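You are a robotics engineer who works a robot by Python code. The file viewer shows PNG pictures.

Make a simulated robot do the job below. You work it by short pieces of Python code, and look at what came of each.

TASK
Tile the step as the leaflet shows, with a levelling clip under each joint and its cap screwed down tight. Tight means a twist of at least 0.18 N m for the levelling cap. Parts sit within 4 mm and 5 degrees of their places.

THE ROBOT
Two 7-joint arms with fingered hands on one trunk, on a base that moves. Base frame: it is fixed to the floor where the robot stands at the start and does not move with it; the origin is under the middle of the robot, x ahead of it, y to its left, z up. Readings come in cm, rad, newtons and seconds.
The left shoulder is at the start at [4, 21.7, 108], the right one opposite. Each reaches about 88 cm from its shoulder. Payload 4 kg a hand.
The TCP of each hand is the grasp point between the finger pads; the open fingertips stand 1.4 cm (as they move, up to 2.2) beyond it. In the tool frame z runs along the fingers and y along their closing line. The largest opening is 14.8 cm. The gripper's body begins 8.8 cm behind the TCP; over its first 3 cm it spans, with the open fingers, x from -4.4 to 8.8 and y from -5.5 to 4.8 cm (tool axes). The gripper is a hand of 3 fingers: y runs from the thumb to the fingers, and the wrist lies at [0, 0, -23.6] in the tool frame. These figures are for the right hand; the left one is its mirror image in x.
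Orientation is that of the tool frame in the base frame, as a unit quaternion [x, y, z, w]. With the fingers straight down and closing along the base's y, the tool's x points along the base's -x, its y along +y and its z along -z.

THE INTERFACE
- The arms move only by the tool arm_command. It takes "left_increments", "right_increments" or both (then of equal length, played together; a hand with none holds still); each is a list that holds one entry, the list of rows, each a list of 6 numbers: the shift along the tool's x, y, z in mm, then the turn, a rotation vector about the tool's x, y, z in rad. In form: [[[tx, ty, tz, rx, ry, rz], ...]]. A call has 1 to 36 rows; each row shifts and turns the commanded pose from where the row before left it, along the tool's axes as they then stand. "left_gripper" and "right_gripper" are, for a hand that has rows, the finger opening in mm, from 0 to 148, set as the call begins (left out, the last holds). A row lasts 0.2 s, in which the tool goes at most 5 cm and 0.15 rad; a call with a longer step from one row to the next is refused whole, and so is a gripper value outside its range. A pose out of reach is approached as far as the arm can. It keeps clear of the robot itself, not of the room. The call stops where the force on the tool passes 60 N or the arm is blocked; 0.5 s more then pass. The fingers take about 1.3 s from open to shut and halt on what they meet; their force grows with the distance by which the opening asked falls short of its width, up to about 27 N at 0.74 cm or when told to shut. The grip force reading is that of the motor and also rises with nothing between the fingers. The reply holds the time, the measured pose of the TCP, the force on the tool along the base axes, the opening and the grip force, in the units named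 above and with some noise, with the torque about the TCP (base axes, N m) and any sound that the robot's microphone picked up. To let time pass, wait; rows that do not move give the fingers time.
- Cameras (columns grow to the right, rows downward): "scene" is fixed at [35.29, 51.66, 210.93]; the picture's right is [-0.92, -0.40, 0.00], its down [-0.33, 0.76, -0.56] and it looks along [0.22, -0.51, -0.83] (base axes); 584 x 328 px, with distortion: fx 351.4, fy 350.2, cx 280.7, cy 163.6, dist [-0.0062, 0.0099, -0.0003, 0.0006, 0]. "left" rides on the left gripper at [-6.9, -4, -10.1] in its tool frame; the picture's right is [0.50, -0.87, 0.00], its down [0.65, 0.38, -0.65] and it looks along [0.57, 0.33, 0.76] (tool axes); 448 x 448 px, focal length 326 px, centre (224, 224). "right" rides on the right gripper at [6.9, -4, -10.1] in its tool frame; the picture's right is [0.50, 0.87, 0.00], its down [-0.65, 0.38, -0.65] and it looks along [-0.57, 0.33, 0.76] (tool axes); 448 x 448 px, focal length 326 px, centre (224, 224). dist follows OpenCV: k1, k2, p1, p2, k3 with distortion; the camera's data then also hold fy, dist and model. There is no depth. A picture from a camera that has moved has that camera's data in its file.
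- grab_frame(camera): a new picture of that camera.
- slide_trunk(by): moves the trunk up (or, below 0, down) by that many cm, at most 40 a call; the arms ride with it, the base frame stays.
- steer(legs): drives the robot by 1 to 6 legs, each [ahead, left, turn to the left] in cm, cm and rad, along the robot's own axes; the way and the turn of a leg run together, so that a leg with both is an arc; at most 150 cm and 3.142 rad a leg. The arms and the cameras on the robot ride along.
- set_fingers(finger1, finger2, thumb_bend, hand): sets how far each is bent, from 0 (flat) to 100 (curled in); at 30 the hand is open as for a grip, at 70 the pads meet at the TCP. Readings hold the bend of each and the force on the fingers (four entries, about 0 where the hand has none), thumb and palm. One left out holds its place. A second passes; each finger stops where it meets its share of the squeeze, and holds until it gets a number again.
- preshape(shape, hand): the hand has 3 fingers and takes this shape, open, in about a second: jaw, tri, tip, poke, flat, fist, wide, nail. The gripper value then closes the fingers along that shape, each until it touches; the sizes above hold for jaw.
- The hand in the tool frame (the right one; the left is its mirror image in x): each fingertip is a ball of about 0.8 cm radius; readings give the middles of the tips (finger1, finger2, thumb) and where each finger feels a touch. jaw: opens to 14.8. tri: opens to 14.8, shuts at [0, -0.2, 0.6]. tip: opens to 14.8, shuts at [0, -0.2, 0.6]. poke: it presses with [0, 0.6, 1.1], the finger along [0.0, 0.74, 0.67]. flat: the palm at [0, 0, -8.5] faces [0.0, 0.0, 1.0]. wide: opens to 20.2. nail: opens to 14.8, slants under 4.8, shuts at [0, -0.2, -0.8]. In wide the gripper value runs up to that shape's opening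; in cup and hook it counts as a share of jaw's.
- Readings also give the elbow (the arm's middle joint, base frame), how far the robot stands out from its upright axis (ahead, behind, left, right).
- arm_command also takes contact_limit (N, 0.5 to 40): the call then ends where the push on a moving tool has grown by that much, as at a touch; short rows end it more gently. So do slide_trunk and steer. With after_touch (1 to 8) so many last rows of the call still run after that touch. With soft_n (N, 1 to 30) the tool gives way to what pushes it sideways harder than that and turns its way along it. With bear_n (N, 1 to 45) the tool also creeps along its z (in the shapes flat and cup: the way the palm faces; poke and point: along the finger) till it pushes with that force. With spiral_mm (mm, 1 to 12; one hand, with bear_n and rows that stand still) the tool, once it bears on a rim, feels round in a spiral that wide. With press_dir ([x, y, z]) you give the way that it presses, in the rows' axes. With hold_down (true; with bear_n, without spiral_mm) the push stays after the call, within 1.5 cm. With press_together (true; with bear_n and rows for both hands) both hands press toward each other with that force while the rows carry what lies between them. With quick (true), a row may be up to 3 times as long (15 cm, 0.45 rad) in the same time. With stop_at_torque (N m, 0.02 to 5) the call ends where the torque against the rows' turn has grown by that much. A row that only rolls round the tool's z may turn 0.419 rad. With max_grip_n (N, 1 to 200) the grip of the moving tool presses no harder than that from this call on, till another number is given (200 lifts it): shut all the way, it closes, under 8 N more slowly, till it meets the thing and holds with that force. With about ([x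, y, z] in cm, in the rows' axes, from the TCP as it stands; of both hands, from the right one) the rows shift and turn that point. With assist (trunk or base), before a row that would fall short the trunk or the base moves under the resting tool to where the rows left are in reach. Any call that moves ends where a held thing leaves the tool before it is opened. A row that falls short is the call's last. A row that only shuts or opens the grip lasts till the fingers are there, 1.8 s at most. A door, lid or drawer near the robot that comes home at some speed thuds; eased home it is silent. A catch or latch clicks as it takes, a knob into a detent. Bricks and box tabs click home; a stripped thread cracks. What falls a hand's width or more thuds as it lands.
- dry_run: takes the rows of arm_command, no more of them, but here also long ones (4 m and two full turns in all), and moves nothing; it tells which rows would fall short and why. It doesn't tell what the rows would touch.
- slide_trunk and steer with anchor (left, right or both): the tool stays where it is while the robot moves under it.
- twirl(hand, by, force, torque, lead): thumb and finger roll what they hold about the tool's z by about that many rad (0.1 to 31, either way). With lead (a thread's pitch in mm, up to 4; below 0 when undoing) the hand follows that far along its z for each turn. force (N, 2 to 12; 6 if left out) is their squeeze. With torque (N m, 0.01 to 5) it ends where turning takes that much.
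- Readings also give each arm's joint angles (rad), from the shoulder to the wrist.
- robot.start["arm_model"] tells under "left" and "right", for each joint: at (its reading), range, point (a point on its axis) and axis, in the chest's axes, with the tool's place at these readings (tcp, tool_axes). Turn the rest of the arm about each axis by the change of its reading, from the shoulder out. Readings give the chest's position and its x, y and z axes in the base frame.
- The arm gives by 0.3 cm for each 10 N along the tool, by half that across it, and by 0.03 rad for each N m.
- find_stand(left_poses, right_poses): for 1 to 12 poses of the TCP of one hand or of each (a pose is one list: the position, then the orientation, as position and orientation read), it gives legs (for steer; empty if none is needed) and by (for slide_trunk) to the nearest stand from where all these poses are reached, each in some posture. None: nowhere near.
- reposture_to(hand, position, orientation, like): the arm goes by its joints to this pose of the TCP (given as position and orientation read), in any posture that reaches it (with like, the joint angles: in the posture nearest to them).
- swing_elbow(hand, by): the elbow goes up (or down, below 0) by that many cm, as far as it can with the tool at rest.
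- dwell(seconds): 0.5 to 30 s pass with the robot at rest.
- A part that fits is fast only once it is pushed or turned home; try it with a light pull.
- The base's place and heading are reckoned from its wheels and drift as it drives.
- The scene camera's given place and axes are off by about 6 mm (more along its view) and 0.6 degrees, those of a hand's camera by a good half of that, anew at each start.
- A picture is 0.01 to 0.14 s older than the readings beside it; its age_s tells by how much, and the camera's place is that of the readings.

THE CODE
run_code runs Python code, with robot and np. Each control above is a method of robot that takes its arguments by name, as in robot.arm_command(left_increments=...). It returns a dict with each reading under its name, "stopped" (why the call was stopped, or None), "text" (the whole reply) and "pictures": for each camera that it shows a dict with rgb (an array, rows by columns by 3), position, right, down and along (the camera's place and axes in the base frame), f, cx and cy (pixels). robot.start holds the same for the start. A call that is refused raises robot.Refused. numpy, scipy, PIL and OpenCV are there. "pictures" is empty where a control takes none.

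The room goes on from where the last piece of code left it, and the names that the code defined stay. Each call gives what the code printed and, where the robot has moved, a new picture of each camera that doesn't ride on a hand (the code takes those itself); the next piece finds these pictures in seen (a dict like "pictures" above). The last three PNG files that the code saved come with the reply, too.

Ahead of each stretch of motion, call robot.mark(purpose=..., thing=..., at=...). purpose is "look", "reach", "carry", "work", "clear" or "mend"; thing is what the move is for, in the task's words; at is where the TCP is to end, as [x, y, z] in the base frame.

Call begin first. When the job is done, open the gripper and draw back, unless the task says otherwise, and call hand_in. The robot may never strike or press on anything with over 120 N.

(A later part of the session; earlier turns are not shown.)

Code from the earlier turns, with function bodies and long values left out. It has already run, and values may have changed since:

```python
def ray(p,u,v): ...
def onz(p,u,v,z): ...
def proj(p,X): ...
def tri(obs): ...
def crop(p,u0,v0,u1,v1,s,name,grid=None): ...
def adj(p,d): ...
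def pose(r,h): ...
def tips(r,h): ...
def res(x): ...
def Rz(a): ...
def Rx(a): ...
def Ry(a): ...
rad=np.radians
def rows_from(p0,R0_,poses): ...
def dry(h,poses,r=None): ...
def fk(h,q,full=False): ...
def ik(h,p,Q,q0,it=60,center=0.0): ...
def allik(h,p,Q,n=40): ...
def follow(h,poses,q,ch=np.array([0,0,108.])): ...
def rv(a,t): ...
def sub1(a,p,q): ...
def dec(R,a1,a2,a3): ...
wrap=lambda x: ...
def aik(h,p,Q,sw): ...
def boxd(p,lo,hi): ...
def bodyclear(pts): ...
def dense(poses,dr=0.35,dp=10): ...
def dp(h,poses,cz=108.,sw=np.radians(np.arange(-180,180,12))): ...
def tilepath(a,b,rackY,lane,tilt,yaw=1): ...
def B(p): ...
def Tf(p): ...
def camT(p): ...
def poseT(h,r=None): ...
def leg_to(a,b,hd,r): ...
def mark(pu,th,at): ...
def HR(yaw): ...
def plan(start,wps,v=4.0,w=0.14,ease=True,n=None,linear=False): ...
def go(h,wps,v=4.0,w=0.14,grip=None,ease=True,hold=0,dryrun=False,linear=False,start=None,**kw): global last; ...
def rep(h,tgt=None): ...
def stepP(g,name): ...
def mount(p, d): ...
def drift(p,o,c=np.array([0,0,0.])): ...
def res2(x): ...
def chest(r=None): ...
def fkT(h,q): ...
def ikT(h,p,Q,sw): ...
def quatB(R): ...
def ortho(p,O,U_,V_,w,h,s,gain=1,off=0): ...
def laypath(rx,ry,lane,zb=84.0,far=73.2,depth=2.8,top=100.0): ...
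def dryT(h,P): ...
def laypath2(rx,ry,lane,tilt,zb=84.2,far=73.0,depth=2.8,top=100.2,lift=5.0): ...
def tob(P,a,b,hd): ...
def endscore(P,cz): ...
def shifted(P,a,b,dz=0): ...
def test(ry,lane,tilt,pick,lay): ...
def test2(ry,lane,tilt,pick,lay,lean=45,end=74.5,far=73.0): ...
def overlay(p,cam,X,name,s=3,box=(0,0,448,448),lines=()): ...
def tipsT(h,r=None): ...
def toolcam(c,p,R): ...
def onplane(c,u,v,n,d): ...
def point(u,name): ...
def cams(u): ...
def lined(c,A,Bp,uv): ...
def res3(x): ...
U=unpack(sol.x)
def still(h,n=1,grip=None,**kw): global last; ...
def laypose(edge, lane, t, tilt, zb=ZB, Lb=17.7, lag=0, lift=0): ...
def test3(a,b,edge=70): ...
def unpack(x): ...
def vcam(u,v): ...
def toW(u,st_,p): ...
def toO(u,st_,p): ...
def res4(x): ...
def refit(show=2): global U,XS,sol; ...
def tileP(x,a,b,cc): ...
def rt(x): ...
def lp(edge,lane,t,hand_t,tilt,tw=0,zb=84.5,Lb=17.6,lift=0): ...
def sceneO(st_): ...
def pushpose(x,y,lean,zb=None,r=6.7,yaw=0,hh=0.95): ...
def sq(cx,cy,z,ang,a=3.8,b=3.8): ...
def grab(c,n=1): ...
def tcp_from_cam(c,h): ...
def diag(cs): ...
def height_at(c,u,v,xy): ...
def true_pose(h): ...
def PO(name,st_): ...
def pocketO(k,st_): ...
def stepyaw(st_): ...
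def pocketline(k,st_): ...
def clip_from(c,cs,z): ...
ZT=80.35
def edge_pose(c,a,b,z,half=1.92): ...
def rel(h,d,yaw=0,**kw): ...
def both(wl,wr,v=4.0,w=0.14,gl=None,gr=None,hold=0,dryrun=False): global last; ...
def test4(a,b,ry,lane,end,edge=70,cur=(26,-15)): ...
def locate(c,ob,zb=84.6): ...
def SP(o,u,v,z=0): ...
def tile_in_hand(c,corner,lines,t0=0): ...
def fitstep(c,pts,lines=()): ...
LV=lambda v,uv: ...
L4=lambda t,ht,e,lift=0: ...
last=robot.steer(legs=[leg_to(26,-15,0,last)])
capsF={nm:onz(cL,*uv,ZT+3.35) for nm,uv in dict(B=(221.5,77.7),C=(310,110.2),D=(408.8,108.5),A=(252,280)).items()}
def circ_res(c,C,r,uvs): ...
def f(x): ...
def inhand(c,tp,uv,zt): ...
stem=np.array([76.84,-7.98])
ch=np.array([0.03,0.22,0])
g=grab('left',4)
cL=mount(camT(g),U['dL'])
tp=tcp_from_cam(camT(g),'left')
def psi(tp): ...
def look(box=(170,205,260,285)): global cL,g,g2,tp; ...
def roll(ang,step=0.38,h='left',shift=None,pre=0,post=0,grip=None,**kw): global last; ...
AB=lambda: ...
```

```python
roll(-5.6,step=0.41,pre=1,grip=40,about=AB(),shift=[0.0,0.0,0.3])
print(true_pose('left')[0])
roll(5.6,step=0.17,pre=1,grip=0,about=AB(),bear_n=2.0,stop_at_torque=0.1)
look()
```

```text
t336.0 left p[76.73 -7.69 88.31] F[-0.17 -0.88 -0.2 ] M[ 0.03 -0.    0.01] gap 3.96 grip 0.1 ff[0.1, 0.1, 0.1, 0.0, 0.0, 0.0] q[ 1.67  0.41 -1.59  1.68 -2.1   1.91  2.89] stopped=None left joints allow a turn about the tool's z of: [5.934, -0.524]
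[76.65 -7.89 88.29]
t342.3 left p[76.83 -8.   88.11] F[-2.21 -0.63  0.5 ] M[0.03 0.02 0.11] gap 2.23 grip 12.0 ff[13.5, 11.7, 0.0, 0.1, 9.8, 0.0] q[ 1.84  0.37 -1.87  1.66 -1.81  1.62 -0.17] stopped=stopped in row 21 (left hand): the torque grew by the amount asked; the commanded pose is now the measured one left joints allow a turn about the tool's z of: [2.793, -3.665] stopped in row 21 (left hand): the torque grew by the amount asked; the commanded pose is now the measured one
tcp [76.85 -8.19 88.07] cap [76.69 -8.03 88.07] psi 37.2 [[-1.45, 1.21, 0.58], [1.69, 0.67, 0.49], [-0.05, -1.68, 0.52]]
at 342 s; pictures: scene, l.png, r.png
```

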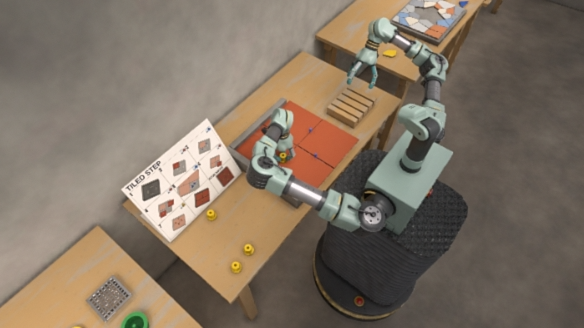

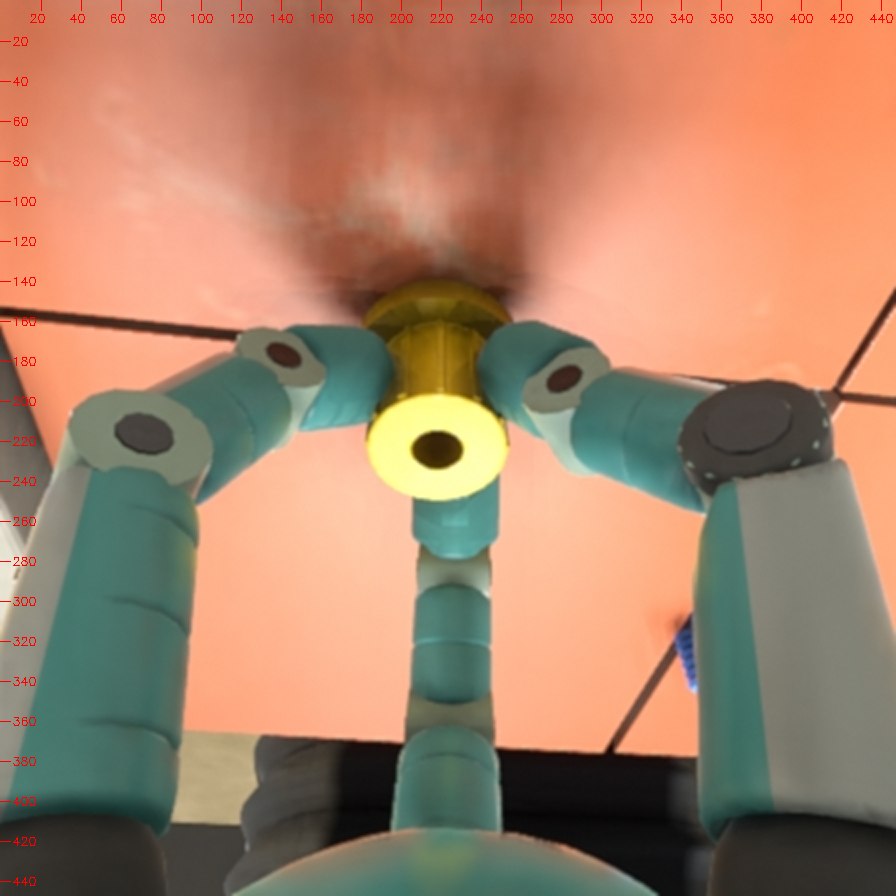

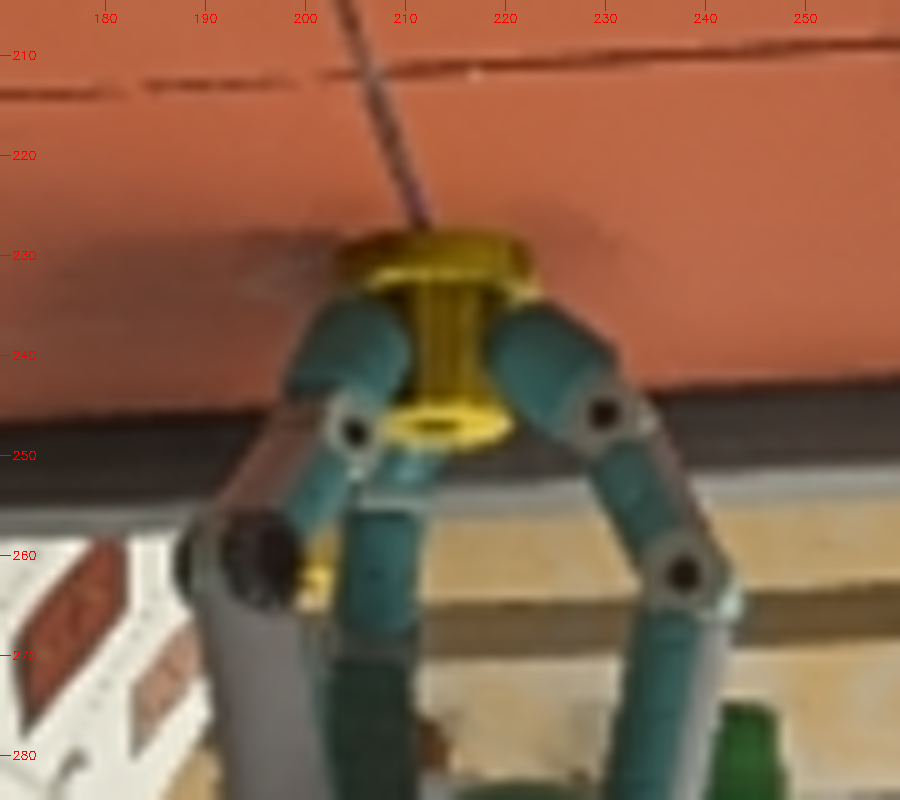

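```python
roll(0.8,step=0.04,about=AB(),stop_at_torque=0.14,max_grip_n=18)
look()
print(last['text'])
```

```text
t344.5 left p[76.69 -8.06 88.21] F[-3.15 -0.99  0.2 ] M[ 0.05 -0.05  0.25] gap 2.23 grip 18.2 ff[20.6, 17.8, 0.0, 0.0, 14.4, 0.0] q[ 1.85  0.36 -1.88  1.67 -1.8   1.6  -0.34] stopped=stopped in row 6 (left hand): the torque grew by the amount asked; the commanded pose is now the measured one left joints allow a turn about the tool's z of: [2.618, -3.84] stopped in row 6 (left hand): the torque grew by the amount asked; the commanded pose is now the measured one
tcp [76.71 -8.08 88.11] cap [76.58 -7.9  88.11] psi 27.5 [[-1.6, 0.92, 0.63], [1.59, 0.8, 0.49], [-0.05, -1.68, 0.52]]
t: 344.5
left_position: [71.6, -28.64, 88.21]
left_orientation: [-0.101, 0.995, 0.0, -0.002]
left_wrist_force: [-3.3, -0.1, 0.2]
left_moment: [0.04, -0.06, 0.25]
left_finger_gap: 2.23
left_grip_force: 18.2
left_shape: jaw
left_bend: [64.0, 65.0, 64.0]
left_finger forces: [20.6, 17.8, 0.0, 0.0, 14.4, 0.0]
left_fingertips: [[-1.6, 0.92, 0.63], [1.59, 0.8, 0.49], [-0.05, -1.68, 0.52]]
left_touch: [[-1.16, 0.82, 0.61], [1.19, 0.79, 0.47], [-0.14, -1.2, 0.5]]
left_joint angles: [1.852, 0.365, -1.881, 1.667, -1.799, 1.604, -0.335]
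left_elbow: [66.91, -1.47, 117.35]
right_position: [53.57, -72.96, 99.89]
right_orientation: [-0.324, 0.91, 0.21, 0.154]
right_wrist_force: [-0.3, 0.5, -0.7]
right_moment: [0.0, -0.04, -0.01]
right_finger_gap: 11.97
right_grip_force: 0.1
right_shape: jaw
right_bend: [38.0, 38.0, 38.0]
right_finger forces: [0.0, 0.1, 0.1, 0.1, 0.0, 0.0]
right_fingertips: [[5.87, 3.41, 0.63], [-5.8, 3.42, 0.58], [-0.02, -6.84, 0.55]]
right_joint angles: [1.703, 1.248, -1.354, 1.478, 2.857, -2.169, -1.401]
right_elbow: [23.9, -79.93, 110.93]
left joints allow a turn about the tool's z of: [2.618, -3.84]
trunk travel left (down, up): [-25.4, 25.2]
robot x, y, heading: [21.72, -22.02, -0.275]
stands out: [60.8, 27.6, 38.9, 61.7]
chest position: [21.74, -22.04, 108.32]
chest axes: [[0.9619, -0.2734, -0.0018], [0.2734, 0.9619, 0.0009], [0.0015, -0.0014, 1.0]]
stopped in row 6 (left hand): the torque grew by the amount asked; the commanded pose is now the measured one
at 344 s; pictures: scene, l.png, r.png
```

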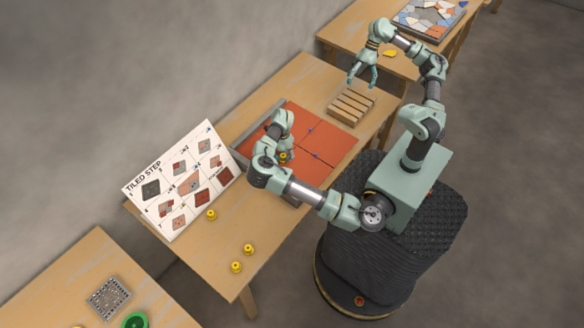

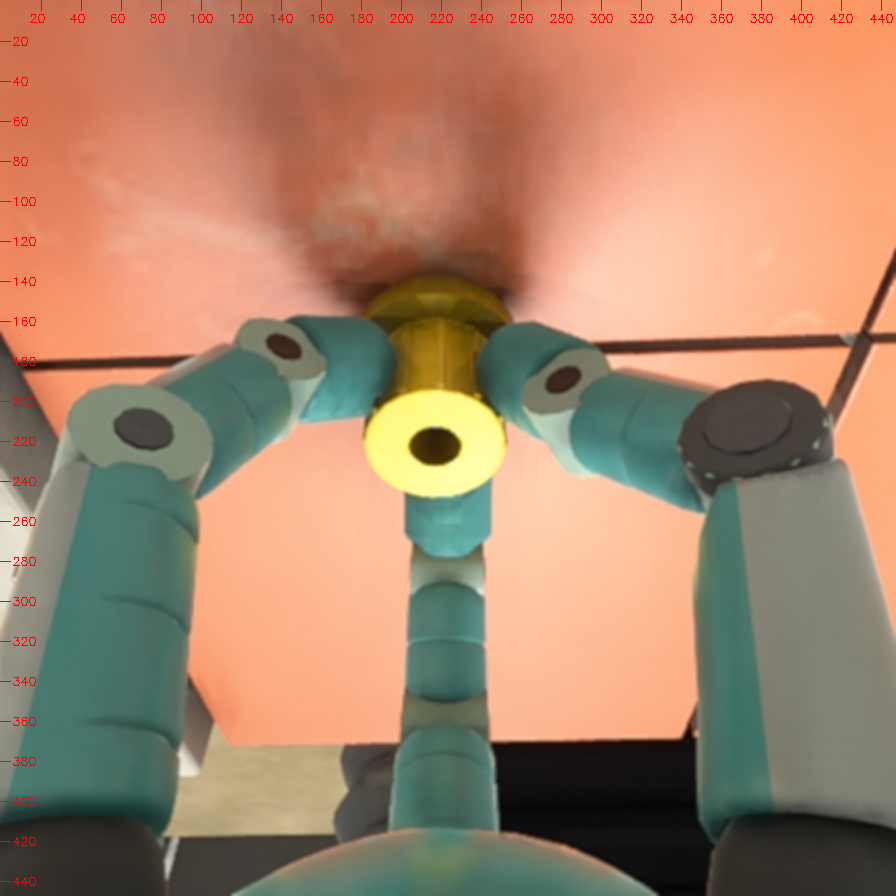

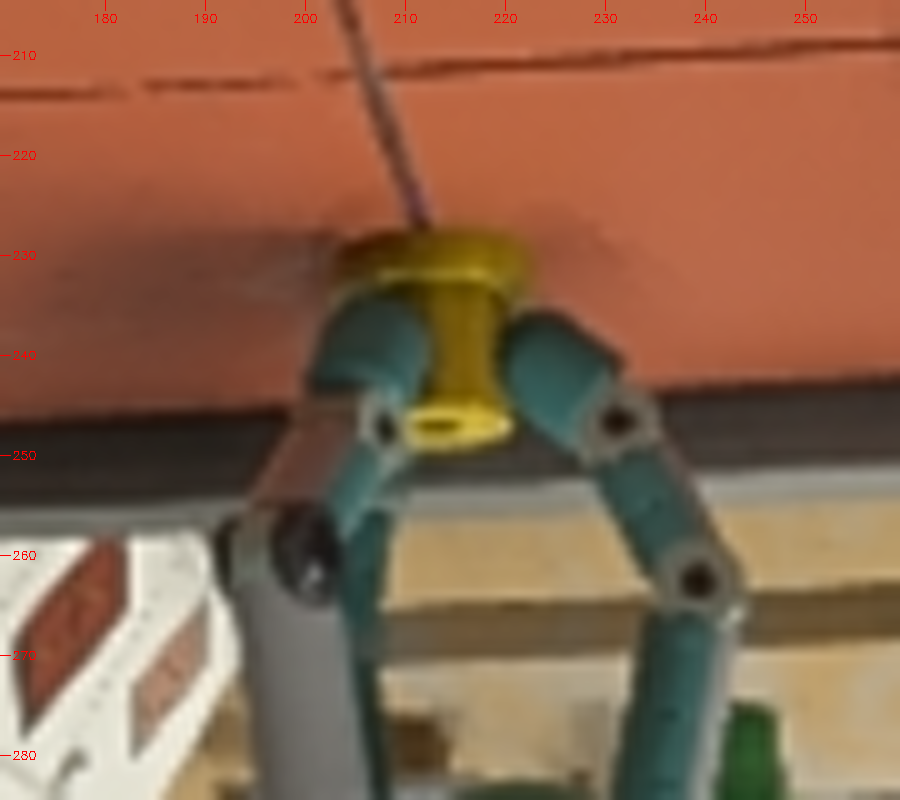

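```python
r=robot.grab_frame(camera='left'); print(r.keys()); print(r['text'][:600])
```

```text
dict_keys(['stopped', 'text', 'taken', 'pictures'])
taken
at 344 s; pictures: none, as the robot has not moved
```

```python
def fetch(name,which,psi_pick):
    global g,cL,tp
    c=capsF[name]+[0,-0.1,0]
    mark('clear',which[0],tp[0]+[0,0,4.5])
    still('left',1,52)
    s=true_pose('left'); p0=psi(s)
    mark('reach',which[1],[c[0],c[1],83.0])
    a=s[0]+[0,0,4.0]; b=np.array([c[0],c[1],87.3])
    m1=np.r_[a[:2]*0.7+b[:2]*0.3,94.0]; m2=np.r_[a[:2]*0.12+b[:2]*0.88,91.5]
    wps=[(a,s[1]),(m1,HR(p0+(psi_pick-p0)*0.33)),(m2,HR(p0+(psi_pick-p0)*0.88)),(b,HR(psi_pick))]
    go('left',wps,start=s,dryrun=True)
    go('left',wps,start=s,v=4.0)
    g=grab('left',4); cL=mount(camT(g),U['dL']); crop(g,140,70,310,240,5,'a.png',10)
    tp=tcp_from_cam(camT(g),'left'); print(tp[0],psi(tp))
fetch('C',('first levelling cap','second levelling cap'),120)
g2=grab('right',6); crop(g2,60,110,380,270,4,'r.png',10)
```

```text
t345.9 left p[76.7  -8.06 88.15] F[ 0.15 -0.17 -0.1 ] M[ 0.02 -0.01  0.  ] gap 5.07 grip 0.1 ff[0.0, 0.1, 0.0, 0.0, 0.1, 0.0] q[ 1.85  0.37 -1.88  1.67 -1.8   1.6  -0.34] stopped=None left joints allow a turn about the tool's z of: [2.618, -3.84]
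[[-2.92, 1.71, 0.52], [2.98, 1.73, 0.54], [-0.02, -3.29, 0.6]] [56.0, 56.0, 57.0]
14 every row is in reach
left fingertips at the last pose, as now bent (base frame): [[66.2, 15.4, 86.6], [67.7, 9.7, 86.6], [71.9, 13.8, 86.6]]
t350.0 left p[62.45 31.18 87.21] F[-0.49  0.28 -0.3 ] M[0. 0. 0.] gap 5.06 grip 0.1 ff[0.0, 0.0, 0.0, 0.0, 0.0, 0.0] q[ 2.09  1.48 -2.04  2.01 -2.13  1.93  0.42] stopped=None err[-0.18  0.03 -0.09] [-0.006, 0.0, -0.002] left joints allow a turn about the tool's z of: [3.491, -2.443]
[62.37 31.09 87.22] 119.96590840374134
at 350 s; pictures: scene, a.png, r.png
```

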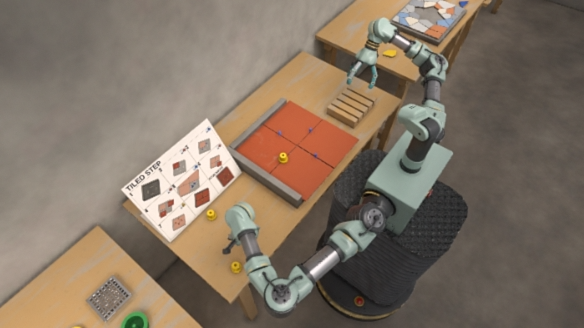

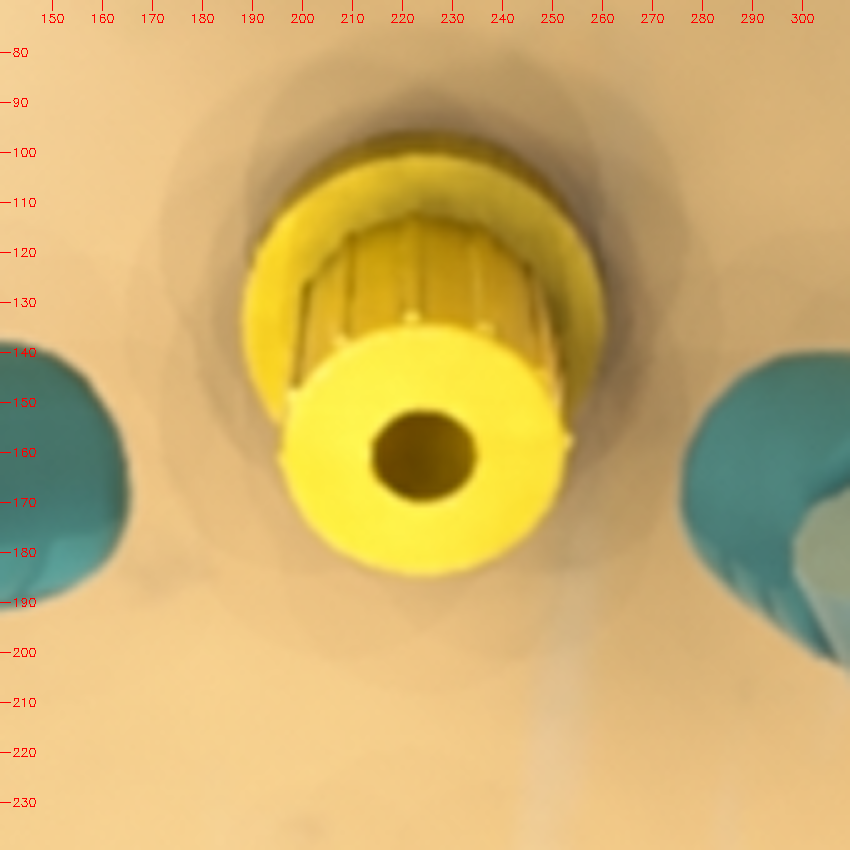

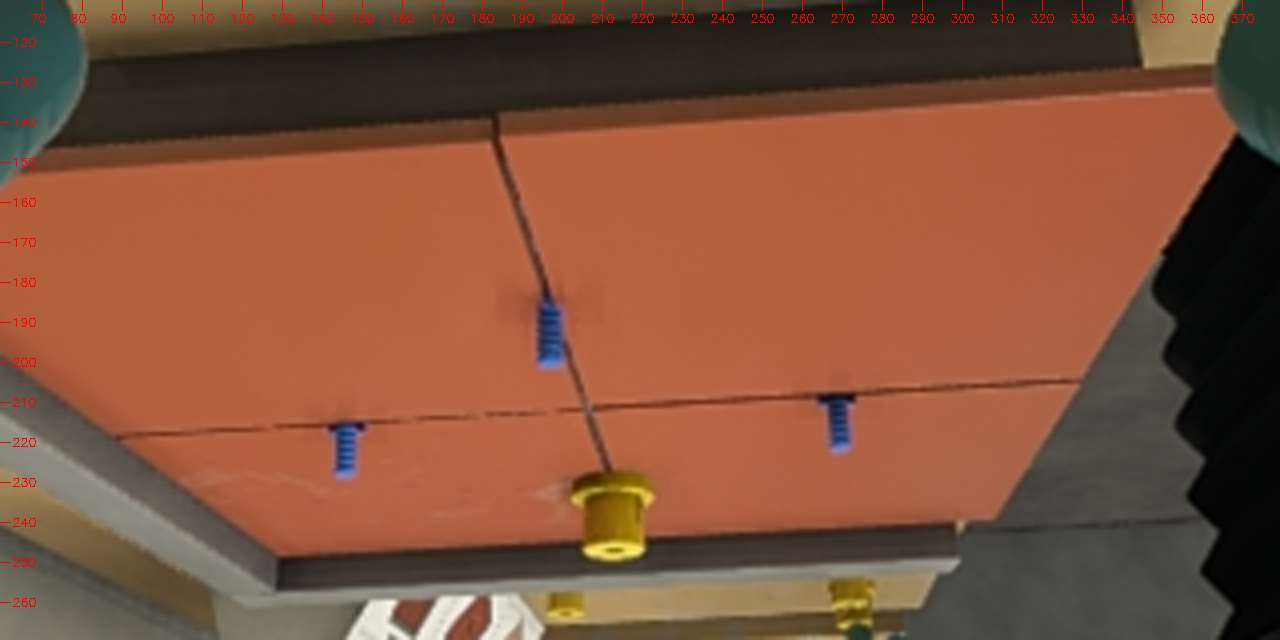

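```python
def take(uv):
    global g,cL,tp
    c=onz(cL,*uv,ZT+3.25); R=HR(psi(tp)); p=np.r_[c[:2],83.0]-R@np.array([0.02,0.12,0]); print('cap',c,'target',p)
    go('left',[(p,R)],start=tp,v=1.6)
    still('left',3,0,max_grip_n=12)
    g=grab('left',4); cL=mount(camT(g),U['dL']); crop(g,140,100,310,270,5,'b.png',10)
    tp=tcp_from_cam(camT(g),'left'); print(tp[0])
    assert 2.0<last['left_finger_gap']<2.7
def bring(st,name,off=(0.5,1.5),psi1=215):
    global g,cL,tp
    mark('carry',name,[st[0],st[1],89.5])
    p0=psi(tp); a=tp[0]+[0,0,4]; b=np.array([st[0]+off[0],st[1]+off[1],94.8])
    wps=[(a,tp[1]),(np.r_[a[:2]*0.8+b[:2]*0.2,93.3],HR(p0+(psi1-p0)*0.25)),(b,HR(psi1))]
    go('left',wps,start=tp,dryrun=True)
    go('left',wps,start=tp,v=4.0)
    g=grab('left',4); cL=mount(camT(g),U['dL']); crop(g,0,0,448,448,2,'l.png',20); crop(g,140,80,310,250,5,'a.png',10)
    tp=tcp_from_cam(camT(g),'left'); print(tp[0],psi(tp),last['left_fingertips'])
take((224.4,160.7))
bring((86.7,-18.1),'second levelling cap')
```

```text
cap [62.51 31.17 83.6 ] target [62.61 31.25 83.  ]
t351.3 left p[62.79 31.38 82.88] F[-0.03  0.1   0.8 ] M[ 0.03 -0.   -0.02] gap 5.06 grip 0.1 ff[0.0, 0.0, 0.0, 0.0, 0.1, 0.0] q[ 1.98  1.47 -2.07  2.01 -2.12  1.76  0.5 ] stopped=None err[ 0.18  0.13 -0.12] [0.001, -0.003, -0.002] left joints allow a turn about the tool's z of: [3.491, -2.443]
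t353.1 left p[62.78 31.4  82.88] F[0.52 0.36 0.6 ] M[-0.02 -0.02  0.  ] gap 2.08 grip 8.2 ff[8.2, 7.3, 0.1, 0.1, 8.4, 0.0] q[ 1.98  1.47 -2.07  2.01 -2.12  1.76  0.5 ] stopped=None left joints allow a turn about the tool's z of: [3.491, -2.443]
[[-1.75, 1.01, 0.63], [1.73, 0.97, 0.53], [0.0, -1.75, 0.59]] [63.0, 64.0, 65.0]
[62.75 31.25 82.79]
17 every row is in reach
left fingertips at the last pose, as now bent (base frame): [[78.4, -41.1, 94.2], [81.6, -40.0, 94.2], [79.1, -38.0, 94.2]]
t357.1 left p[ 87.51 -16.52  94.8 ] F[-0.23 -0.27 -0.9 ] M[-0.01  0.01 -0.04] gap 2.08 grip 9.0 ff[8.9, 7.1, 0.0, 0.1, 9.3, 0.1] q[ 1.81 -0.04 -1.74  0.78 -1.92  1.97  2.36] stopped=None err[ 0.31  0.08 -0.  ] [-0.001, 0.006, 0.006] left joints allow a turn about the tool's z of: [5.236, -0.698]
[ 87.5  -16.58  94.6 ] -144.56212101935884 [[-1.68, 0.95, 0.6], [1.67, 0.84, 0.58], [-0.02, -1.81, 0.68]]
at 357 s; pictures: scene, b.png, l.png, a.png
```

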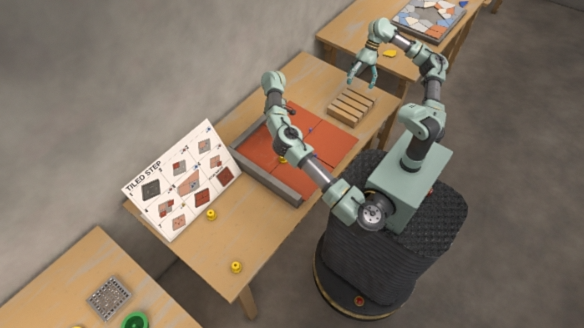

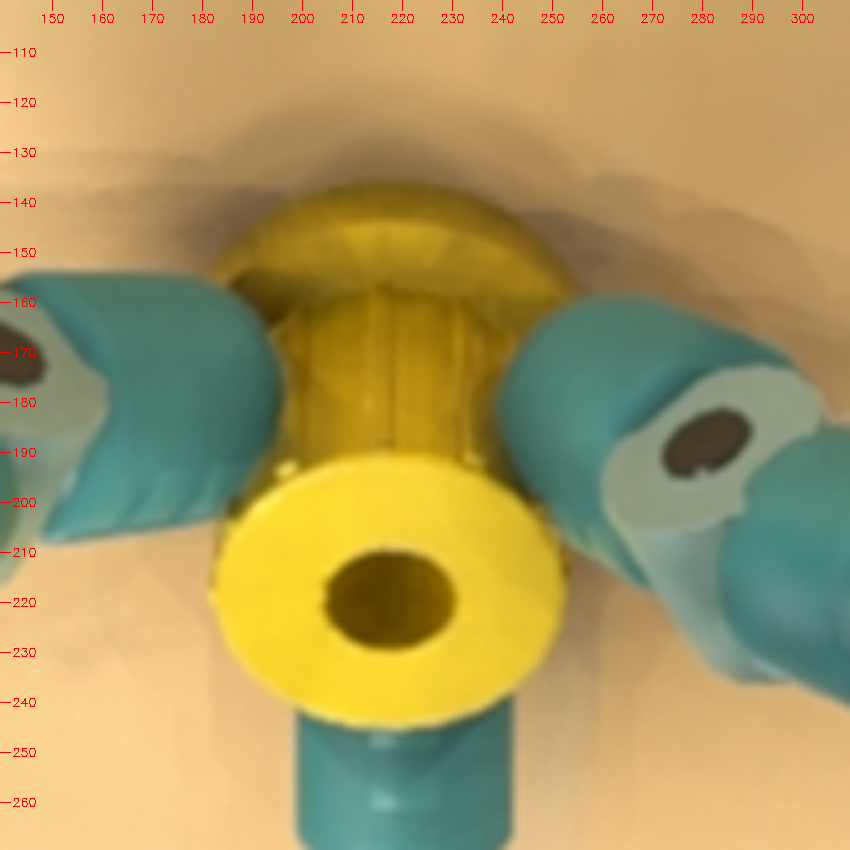

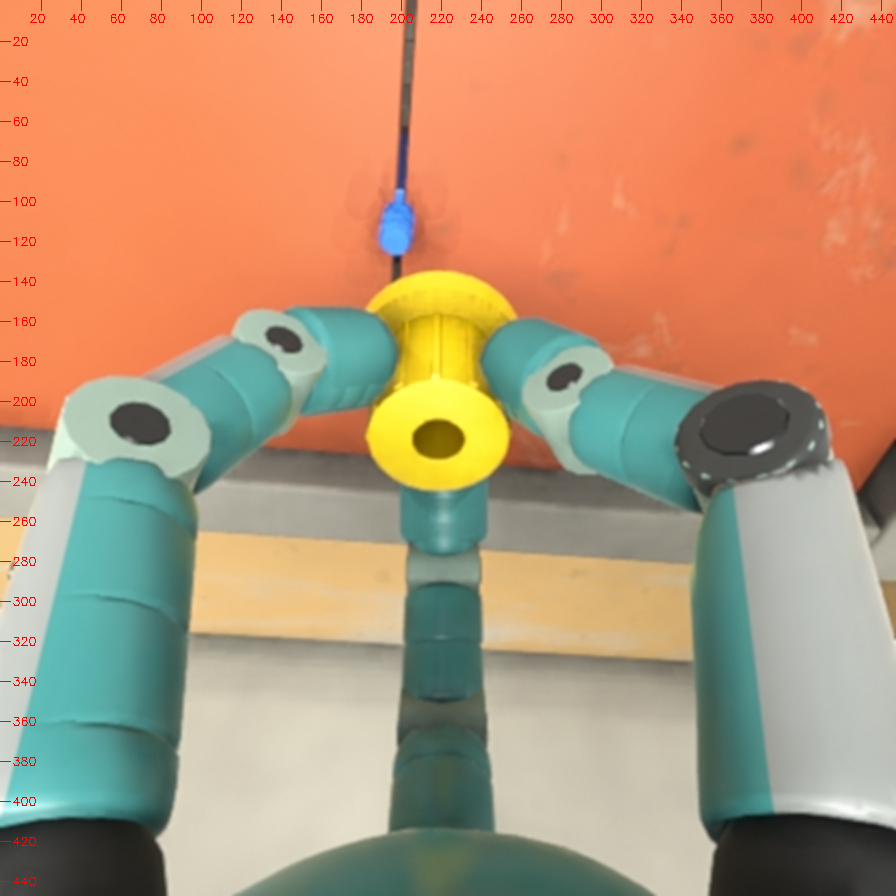

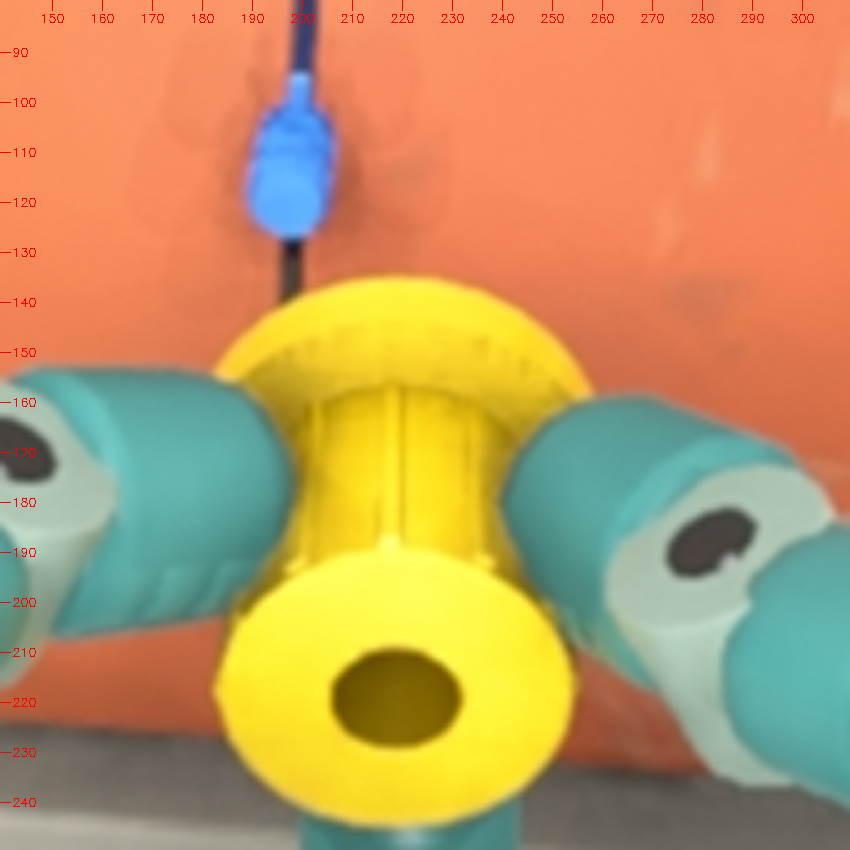

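```python
def over(uvs,uvh,box):
    global g,cL,tp,ch,stem,g2
    az=rad(150+psi(tp)); e=np.array([np.cos(az),np.sin(az),0])
    stem=onz(cL,*uvs,87.65)-0.12*e; ch=inhand(cL,tp,uvh,-0.6); ch[2]=0; print('stem',stem,'ch',ch)
    Rc=HR(215); pc=np.r_[stem[:2],0]-Rc@ch
    go('left',[(pc+np.r_[(tp[0]-pc)[:2]*0.2,92.5],Rc),(pc+[0,0,90.8],Rc)],start=tp,v=1.5)
    look(box)
boxF=(105,195,195,275)
over((197.3,120.5),(219,218.9),boxF)
```

```text
stem [ 86.74 -18.01  87.65] ch [0.06 0.14 0.  ]
t359.2 left p[ 86.46 -17.82  91.05] F[ 0.5   0.45 -0.3 ] M[ 0.03 -0.01 -0.01] gap 2.07 grip 8.4 ff[8.8, 6.6, 0.1, 0.0, 9.1, 0.1] q[ 1.74 -0.03 -1.72  0.89 -1.94  1.89  2.48] stopped=None err[-0.14  0.11  0.25] [-0.002, -0.001, -0.003] left joints allow a turn about the tool's z of: [5.411, -0.524]
tcp [ 86.61 -17.94  90.96] cap [ 86.74 -18.02  90.96] psi -145.2 [[-1.68, 0.95, 0.6], [1.67, 0.84, 0.58], [-0.02, -1.81, 0.68]]
at 359 s; pictures: scene, l.png, r.png
```

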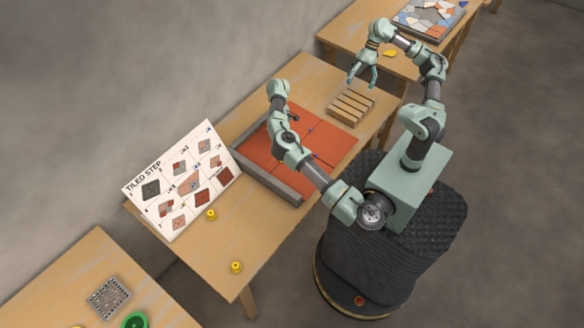

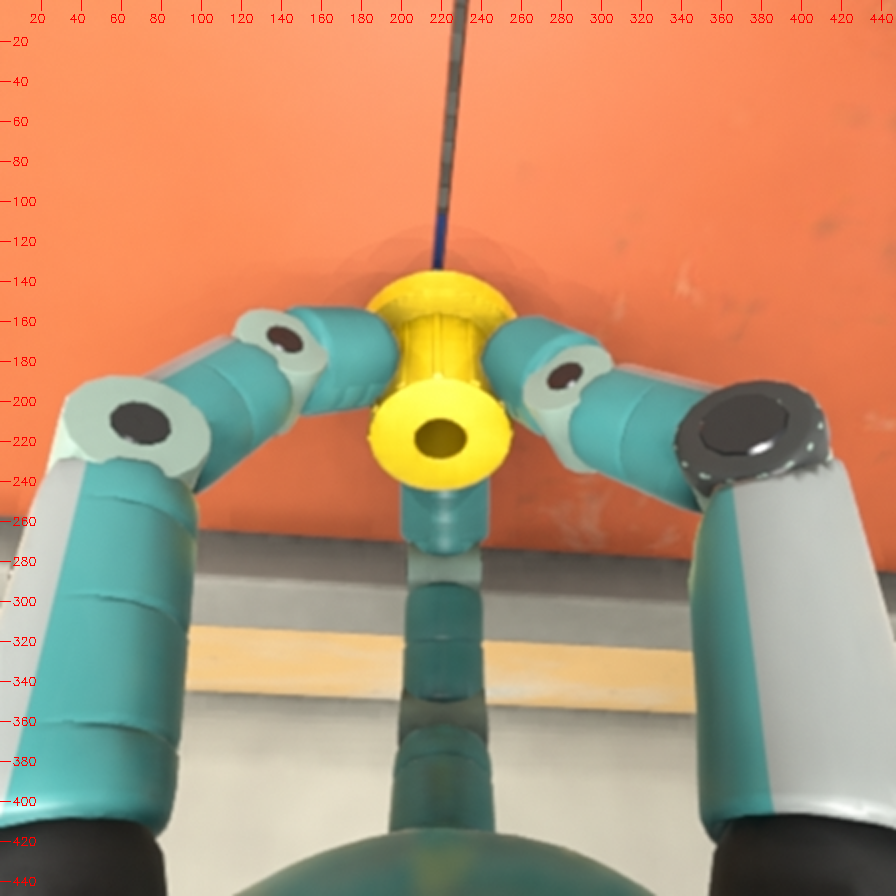

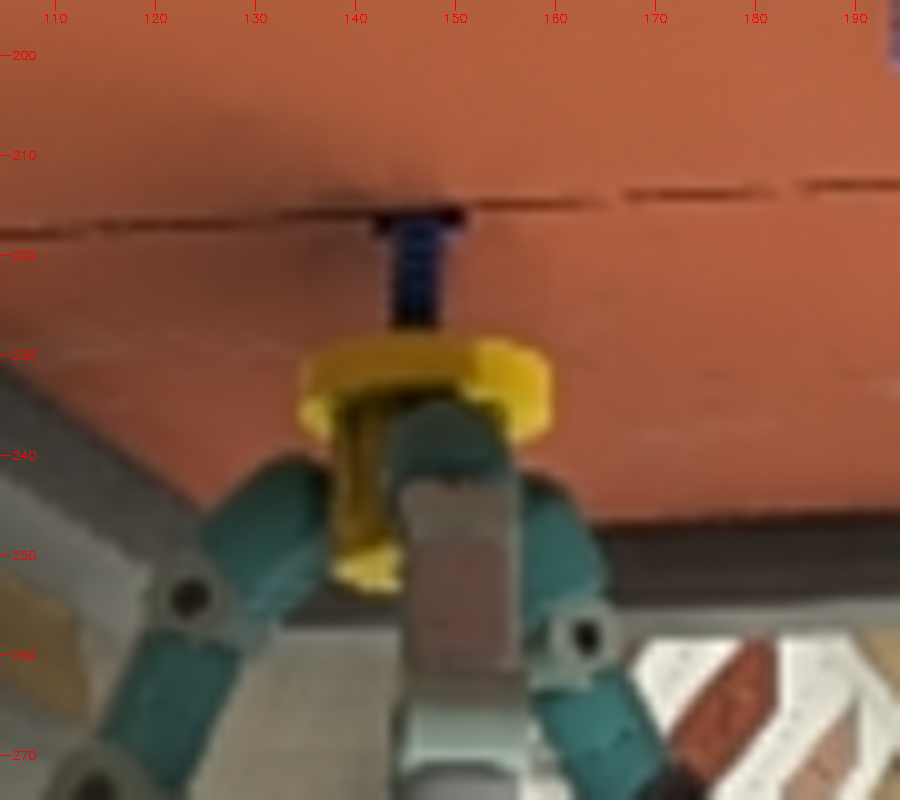

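```python
ch=inhand(cL,tp,(220.2,218.7),-0.6); ch[2]=0; cc=tp[0]+tp[1]@ch
a,b=onz(cL,229.8,2,85.4),onz(cL,218.4,133,85.4); yj=np.interp(cc[0]+0.17,[a[0],b[0]+5],[a[1],b[1]+5*(b[1]-a[1])/(b[0]-a[0])]); print(ch,cc,a,b,yj)
d=np.array([0.17,yj-cc[1],0]); print(d)
assert np.linalg.norm(d)<0.35
def seat(d,box):
    go('left',[(tp[0]+d+[0,0,-0.3],tp[1]),(np.r_[(tp[0]+d)[:2],89.0],tp[1])],start=tp,v=0.3,contact_limit=2.5,linear=True)
    look(box)
seat(d,boxF)
```

```text
[0.08 0.1  0.  ] [ 86.73 -17.97  90.96] [ 80.2  -18.15  85.4 ] [ 85.97 -18.16  85.4 ] -18.163197759418786
[ 0.17 -0.19  0.  ]
t361.4 left p[ 86.81 -17.93  89.49] F[-0.26  0.55  1.4 ] M[-0.   -0.02  0.  ] gap 2.12 grip 9.4 ff[9.6, 7.7, 0.0, 0.0, 11.2, 0.1] q[ 1.72 -0.04 -1.73  0.87 -1.95  1.87  2.48] stopped=stopped in row 8 (left hand): the force on the tool changed by as much as was asked; the commanded pose now lies on the row's line, as far along as the tool got err[0.04 0.2  0.49] [0.0, -0.0, 0.0] left joints allow a turn about the tool's z of: [5.411, -0.524] stopped in row 8 (left hand): the force on the tool changed by as much as was asked; the commanded pose now lies on the row's line, as far along as the tool got
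tcp [ 86.76 -18.02  89.43] cap [ 86.88 -18.06  89.43] psi -145.2 [[-1.68, 0.95, 0.6], [1.67, 0.84, 0.58], [-0.01, -1.71, 0.54]]
at 361 s; pictures: scene, l.png, r.png
```

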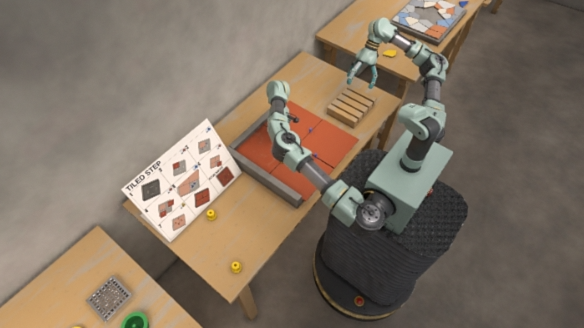

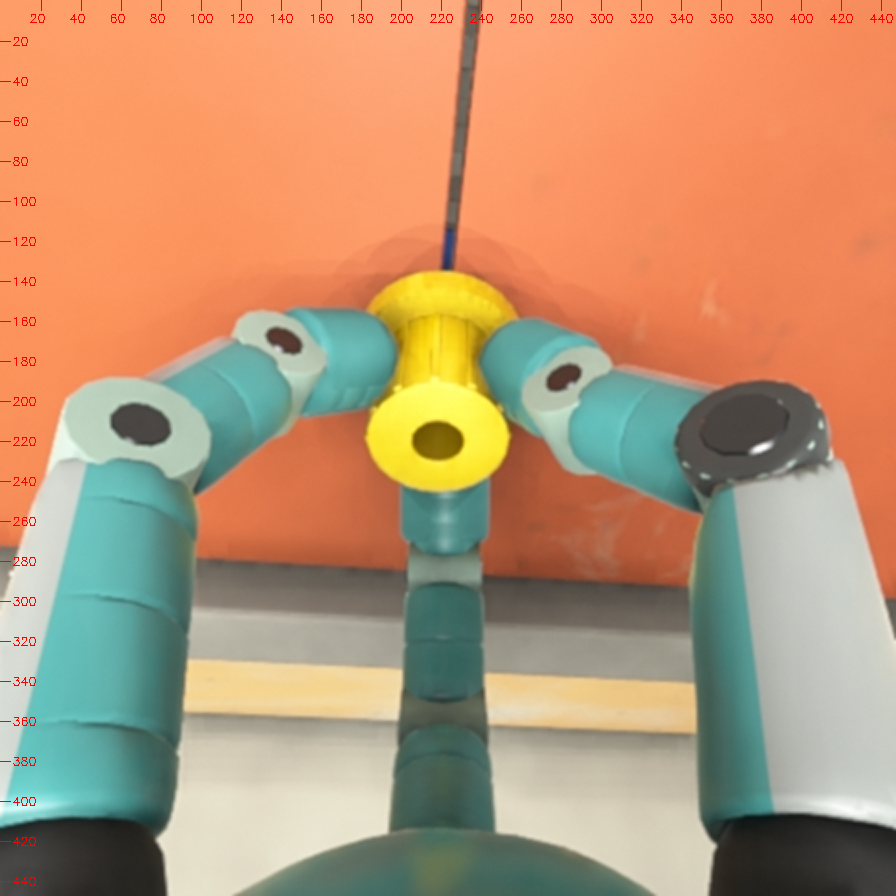

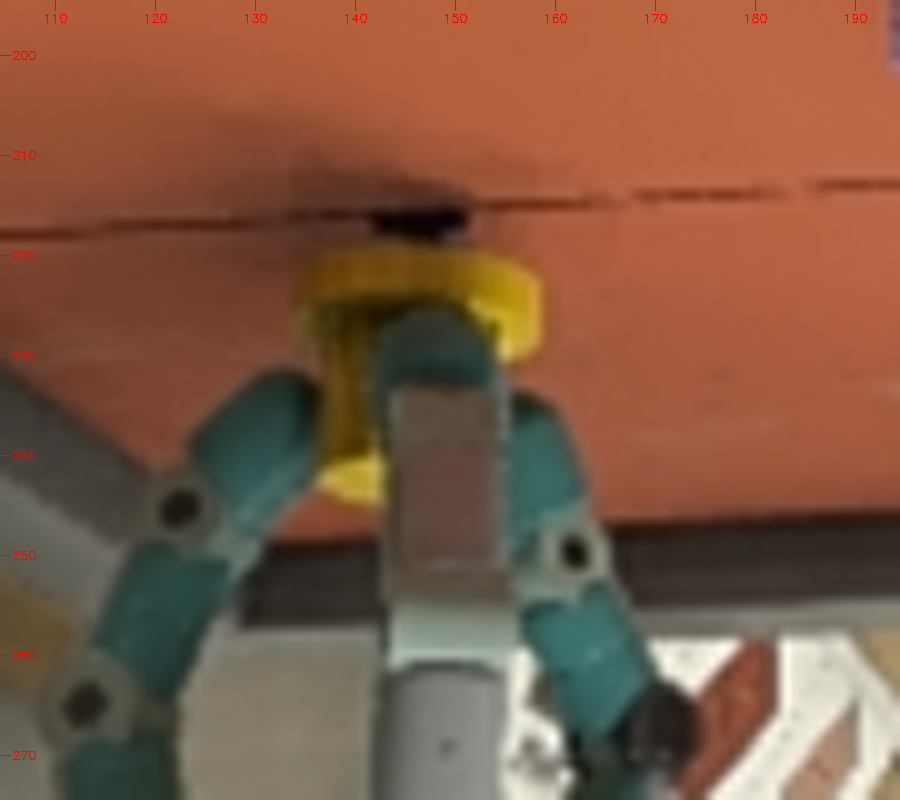

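```python
ch=np.array([0.04,0.14,0])
def dr(angs):
    rows=[]
    for a in angs:
        n=int(np.ceil(abs(a)/0.4)); rows+=[[0,0,0,0,0,a/n]]*n
    print(robot.dry_run(left_increments=[rows])['text'].split('\n')[0][:250])
dr([5.3,-5.65]); dr([5.6])
mark('work','second levelling cap',[86.8,-18.0,88.05])
roll(5.25,about=AB(),bear_n=2.5,stop_at_torque=0.12)
look(boxF)
```

```text
every row is in reach
left hand would fall short: row 14 (row 14: joint 7 at its end (1 is at the shoulder); short by 0.1 cm and 0.07 rad; another posture of the arm reaches the last pose; with assist the robot looks for a place from which the rows are in reach)
t365.4 left p[ 86.67 -18.04  89.23] F[-0.74  2.6   2.  ] M[0.04 0.03 0.01] gap 2.07 grip 11.9 ff[12.2, 10.8, 0.0, 0.1, 13.0, 0.0] q[ 1.8  -0.07 -1.96  0.88 -1.66  1.71 -2.73] stopped=None left joints allow a turn about the tool's z of: [0.175, -5.76]
tcp [ 86.79 -18.11  89.12] cap [ 86.93 -18.06  89.12] psi -86.3 [[-1.7, 1.06, 0.59], [1.66, 1.02, 0.59], [-0.01, -1.71, 0.54]]
at 365 s; pictures: scene, l.png, r.png
```

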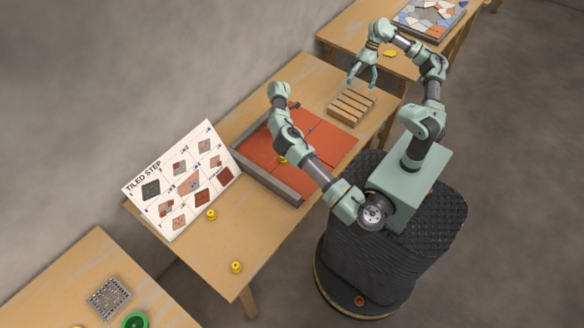

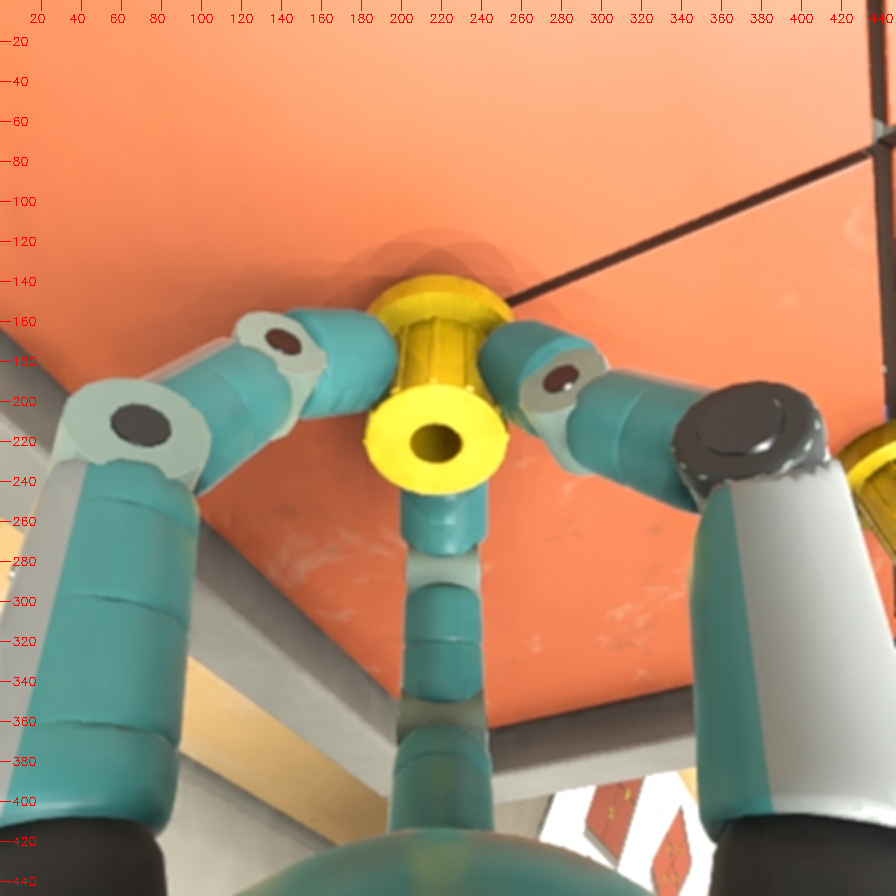

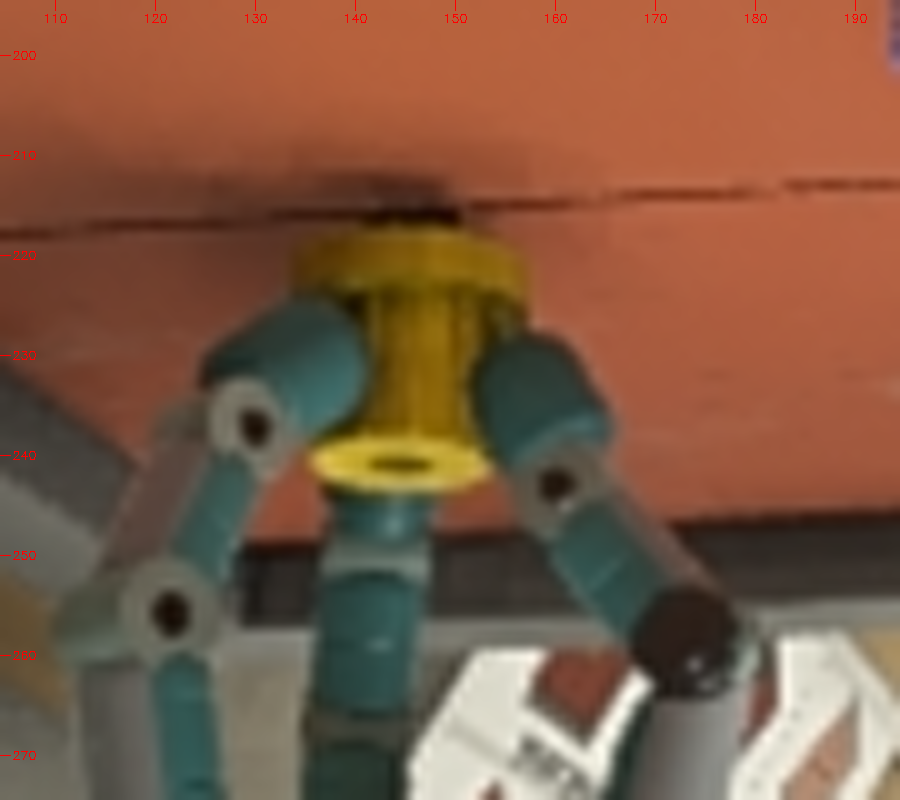

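```python
def stroke(back=5.6,fwd=5.6,step=0.38,extra=(0,0,0),st=0.12,bear=2.0):
    F=Tf(last['left_wrist_force']); sh=np.r_[np.clip(0.03*F[:2],-0.1,0.1),0.1]+np.array(extra,float)
    roll(-back,step=0.41,pre=1,grip=40,about=AB(),shift=sh)
    roll(fwd,step=step,pre=1,grip=0,about=AB(),bear_n=bear,stop_at_torque=st)
    return last['stopped']
for i in range(3):
    r=stroke(extra=(-0.05,0.03,0) if i==0 else (0,0,0),step=0.38 if i<2 else 0.33)
    F=Tf(last['left_wrist_force'])
    if r or np.linalg.norm(F[:2])>4: break
look(boxF)
```

```text
t369.2 left p[ 86.49 -17.88  89.15] F[ 0.74 -0.41  0.6 ] M[ 0.   -0.01  0.  ] gap 3.92 grip 0.0 ff[0.0, 0.0, 0.1, 0.0, 0.0, 0.0] q[ 1.72 -0.03 -1.76  0.89 -1.91  1.83  2.86] stopped=None left joints allow a turn about the tool's z of: [5.76, -0.175]
t375.1 left p[ 86.68 -17.99  88.88] F[-1.54 -0.44  0.4 ] M[-0.01 -0.    0.04] gap 2.12 grip 11.9 ff[13.6, 11.1, 0.0, 0.0, 9.8, 0.1] q[ 1.8  -0.06 -1.97  0.89 -1.64  1.68 -2.71] stopped=None left joints allow a turn about the tool's z of: [0.175, -5.76]
t379.0 left p[ 86.66 -17.93  89.07] F[ 0.4   0.42 -0.5 ] M[ 0.    0.   -0.01] gap 4.15 grip 0.0 ff[0.1, 0.0, 0.1, 0.0, 0.0, 0.1] q[ 1.73 -0.04 -1.8   0.89 -1.86  1.8   2.87] stopped=None left joints allow a turn about the tool's z of: [5.76, -0.175]
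t384.9 left p[ 86.66 -17.92  88.53] F[1.55 0.75 1.6 ] M[ 0.01 -0.02  0.02] gap 2.37 grip 11.8 ff[12.8, 11.1, 0.1, 0.1, 8.6, 0.0] q[ 1.79 -0.06 -1.98  0.91 -1.64  1.66 -2.69] stopped=None left joints allow a turn about the tool's z of: [0.175, -5.76]
t388.7 left p[ 86.71 -17.89  88.53] F[ 0.04 -0.51  0.  ] M[-0.01 -0.01  0.03] gap 3.95 grip 0.1 ff[0.0, 0.0, 0.1, 0.1, 0.0, 0.0] q[ 1.75 -0.05 -1.88  0.89 -1.77  1.74  2.89] stopped=None left joints allow a turn about the tool's z of: [5.76, -0.175]
t394.6 left p[ 86.65 -17.94  88.18] F[ 0.72 -1.46  0.8 ] M[ 0.01 -0.03  0.01] gap 2.26 grip 12.3 ff[12.5, 10.4, 0.0, 0.0, 9.9, 0.0] q[ 1.79 -0.07 -2.    0.89 -1.62  1.65 -2.7 ] stopped=None left joints allow a turn about the tool's z of: [0.175, -5.76]
tcp [ 86.51 -18.13  88.04] cap [ 86.65 -18.08  88.04] psi -85.8 [[-1.72, 0.99, 0.56], [1.66, 0.97, 0.52], [0.0, -1.63, 0.5]]
at 395 s; pictures: scene, l.png, r.png
```

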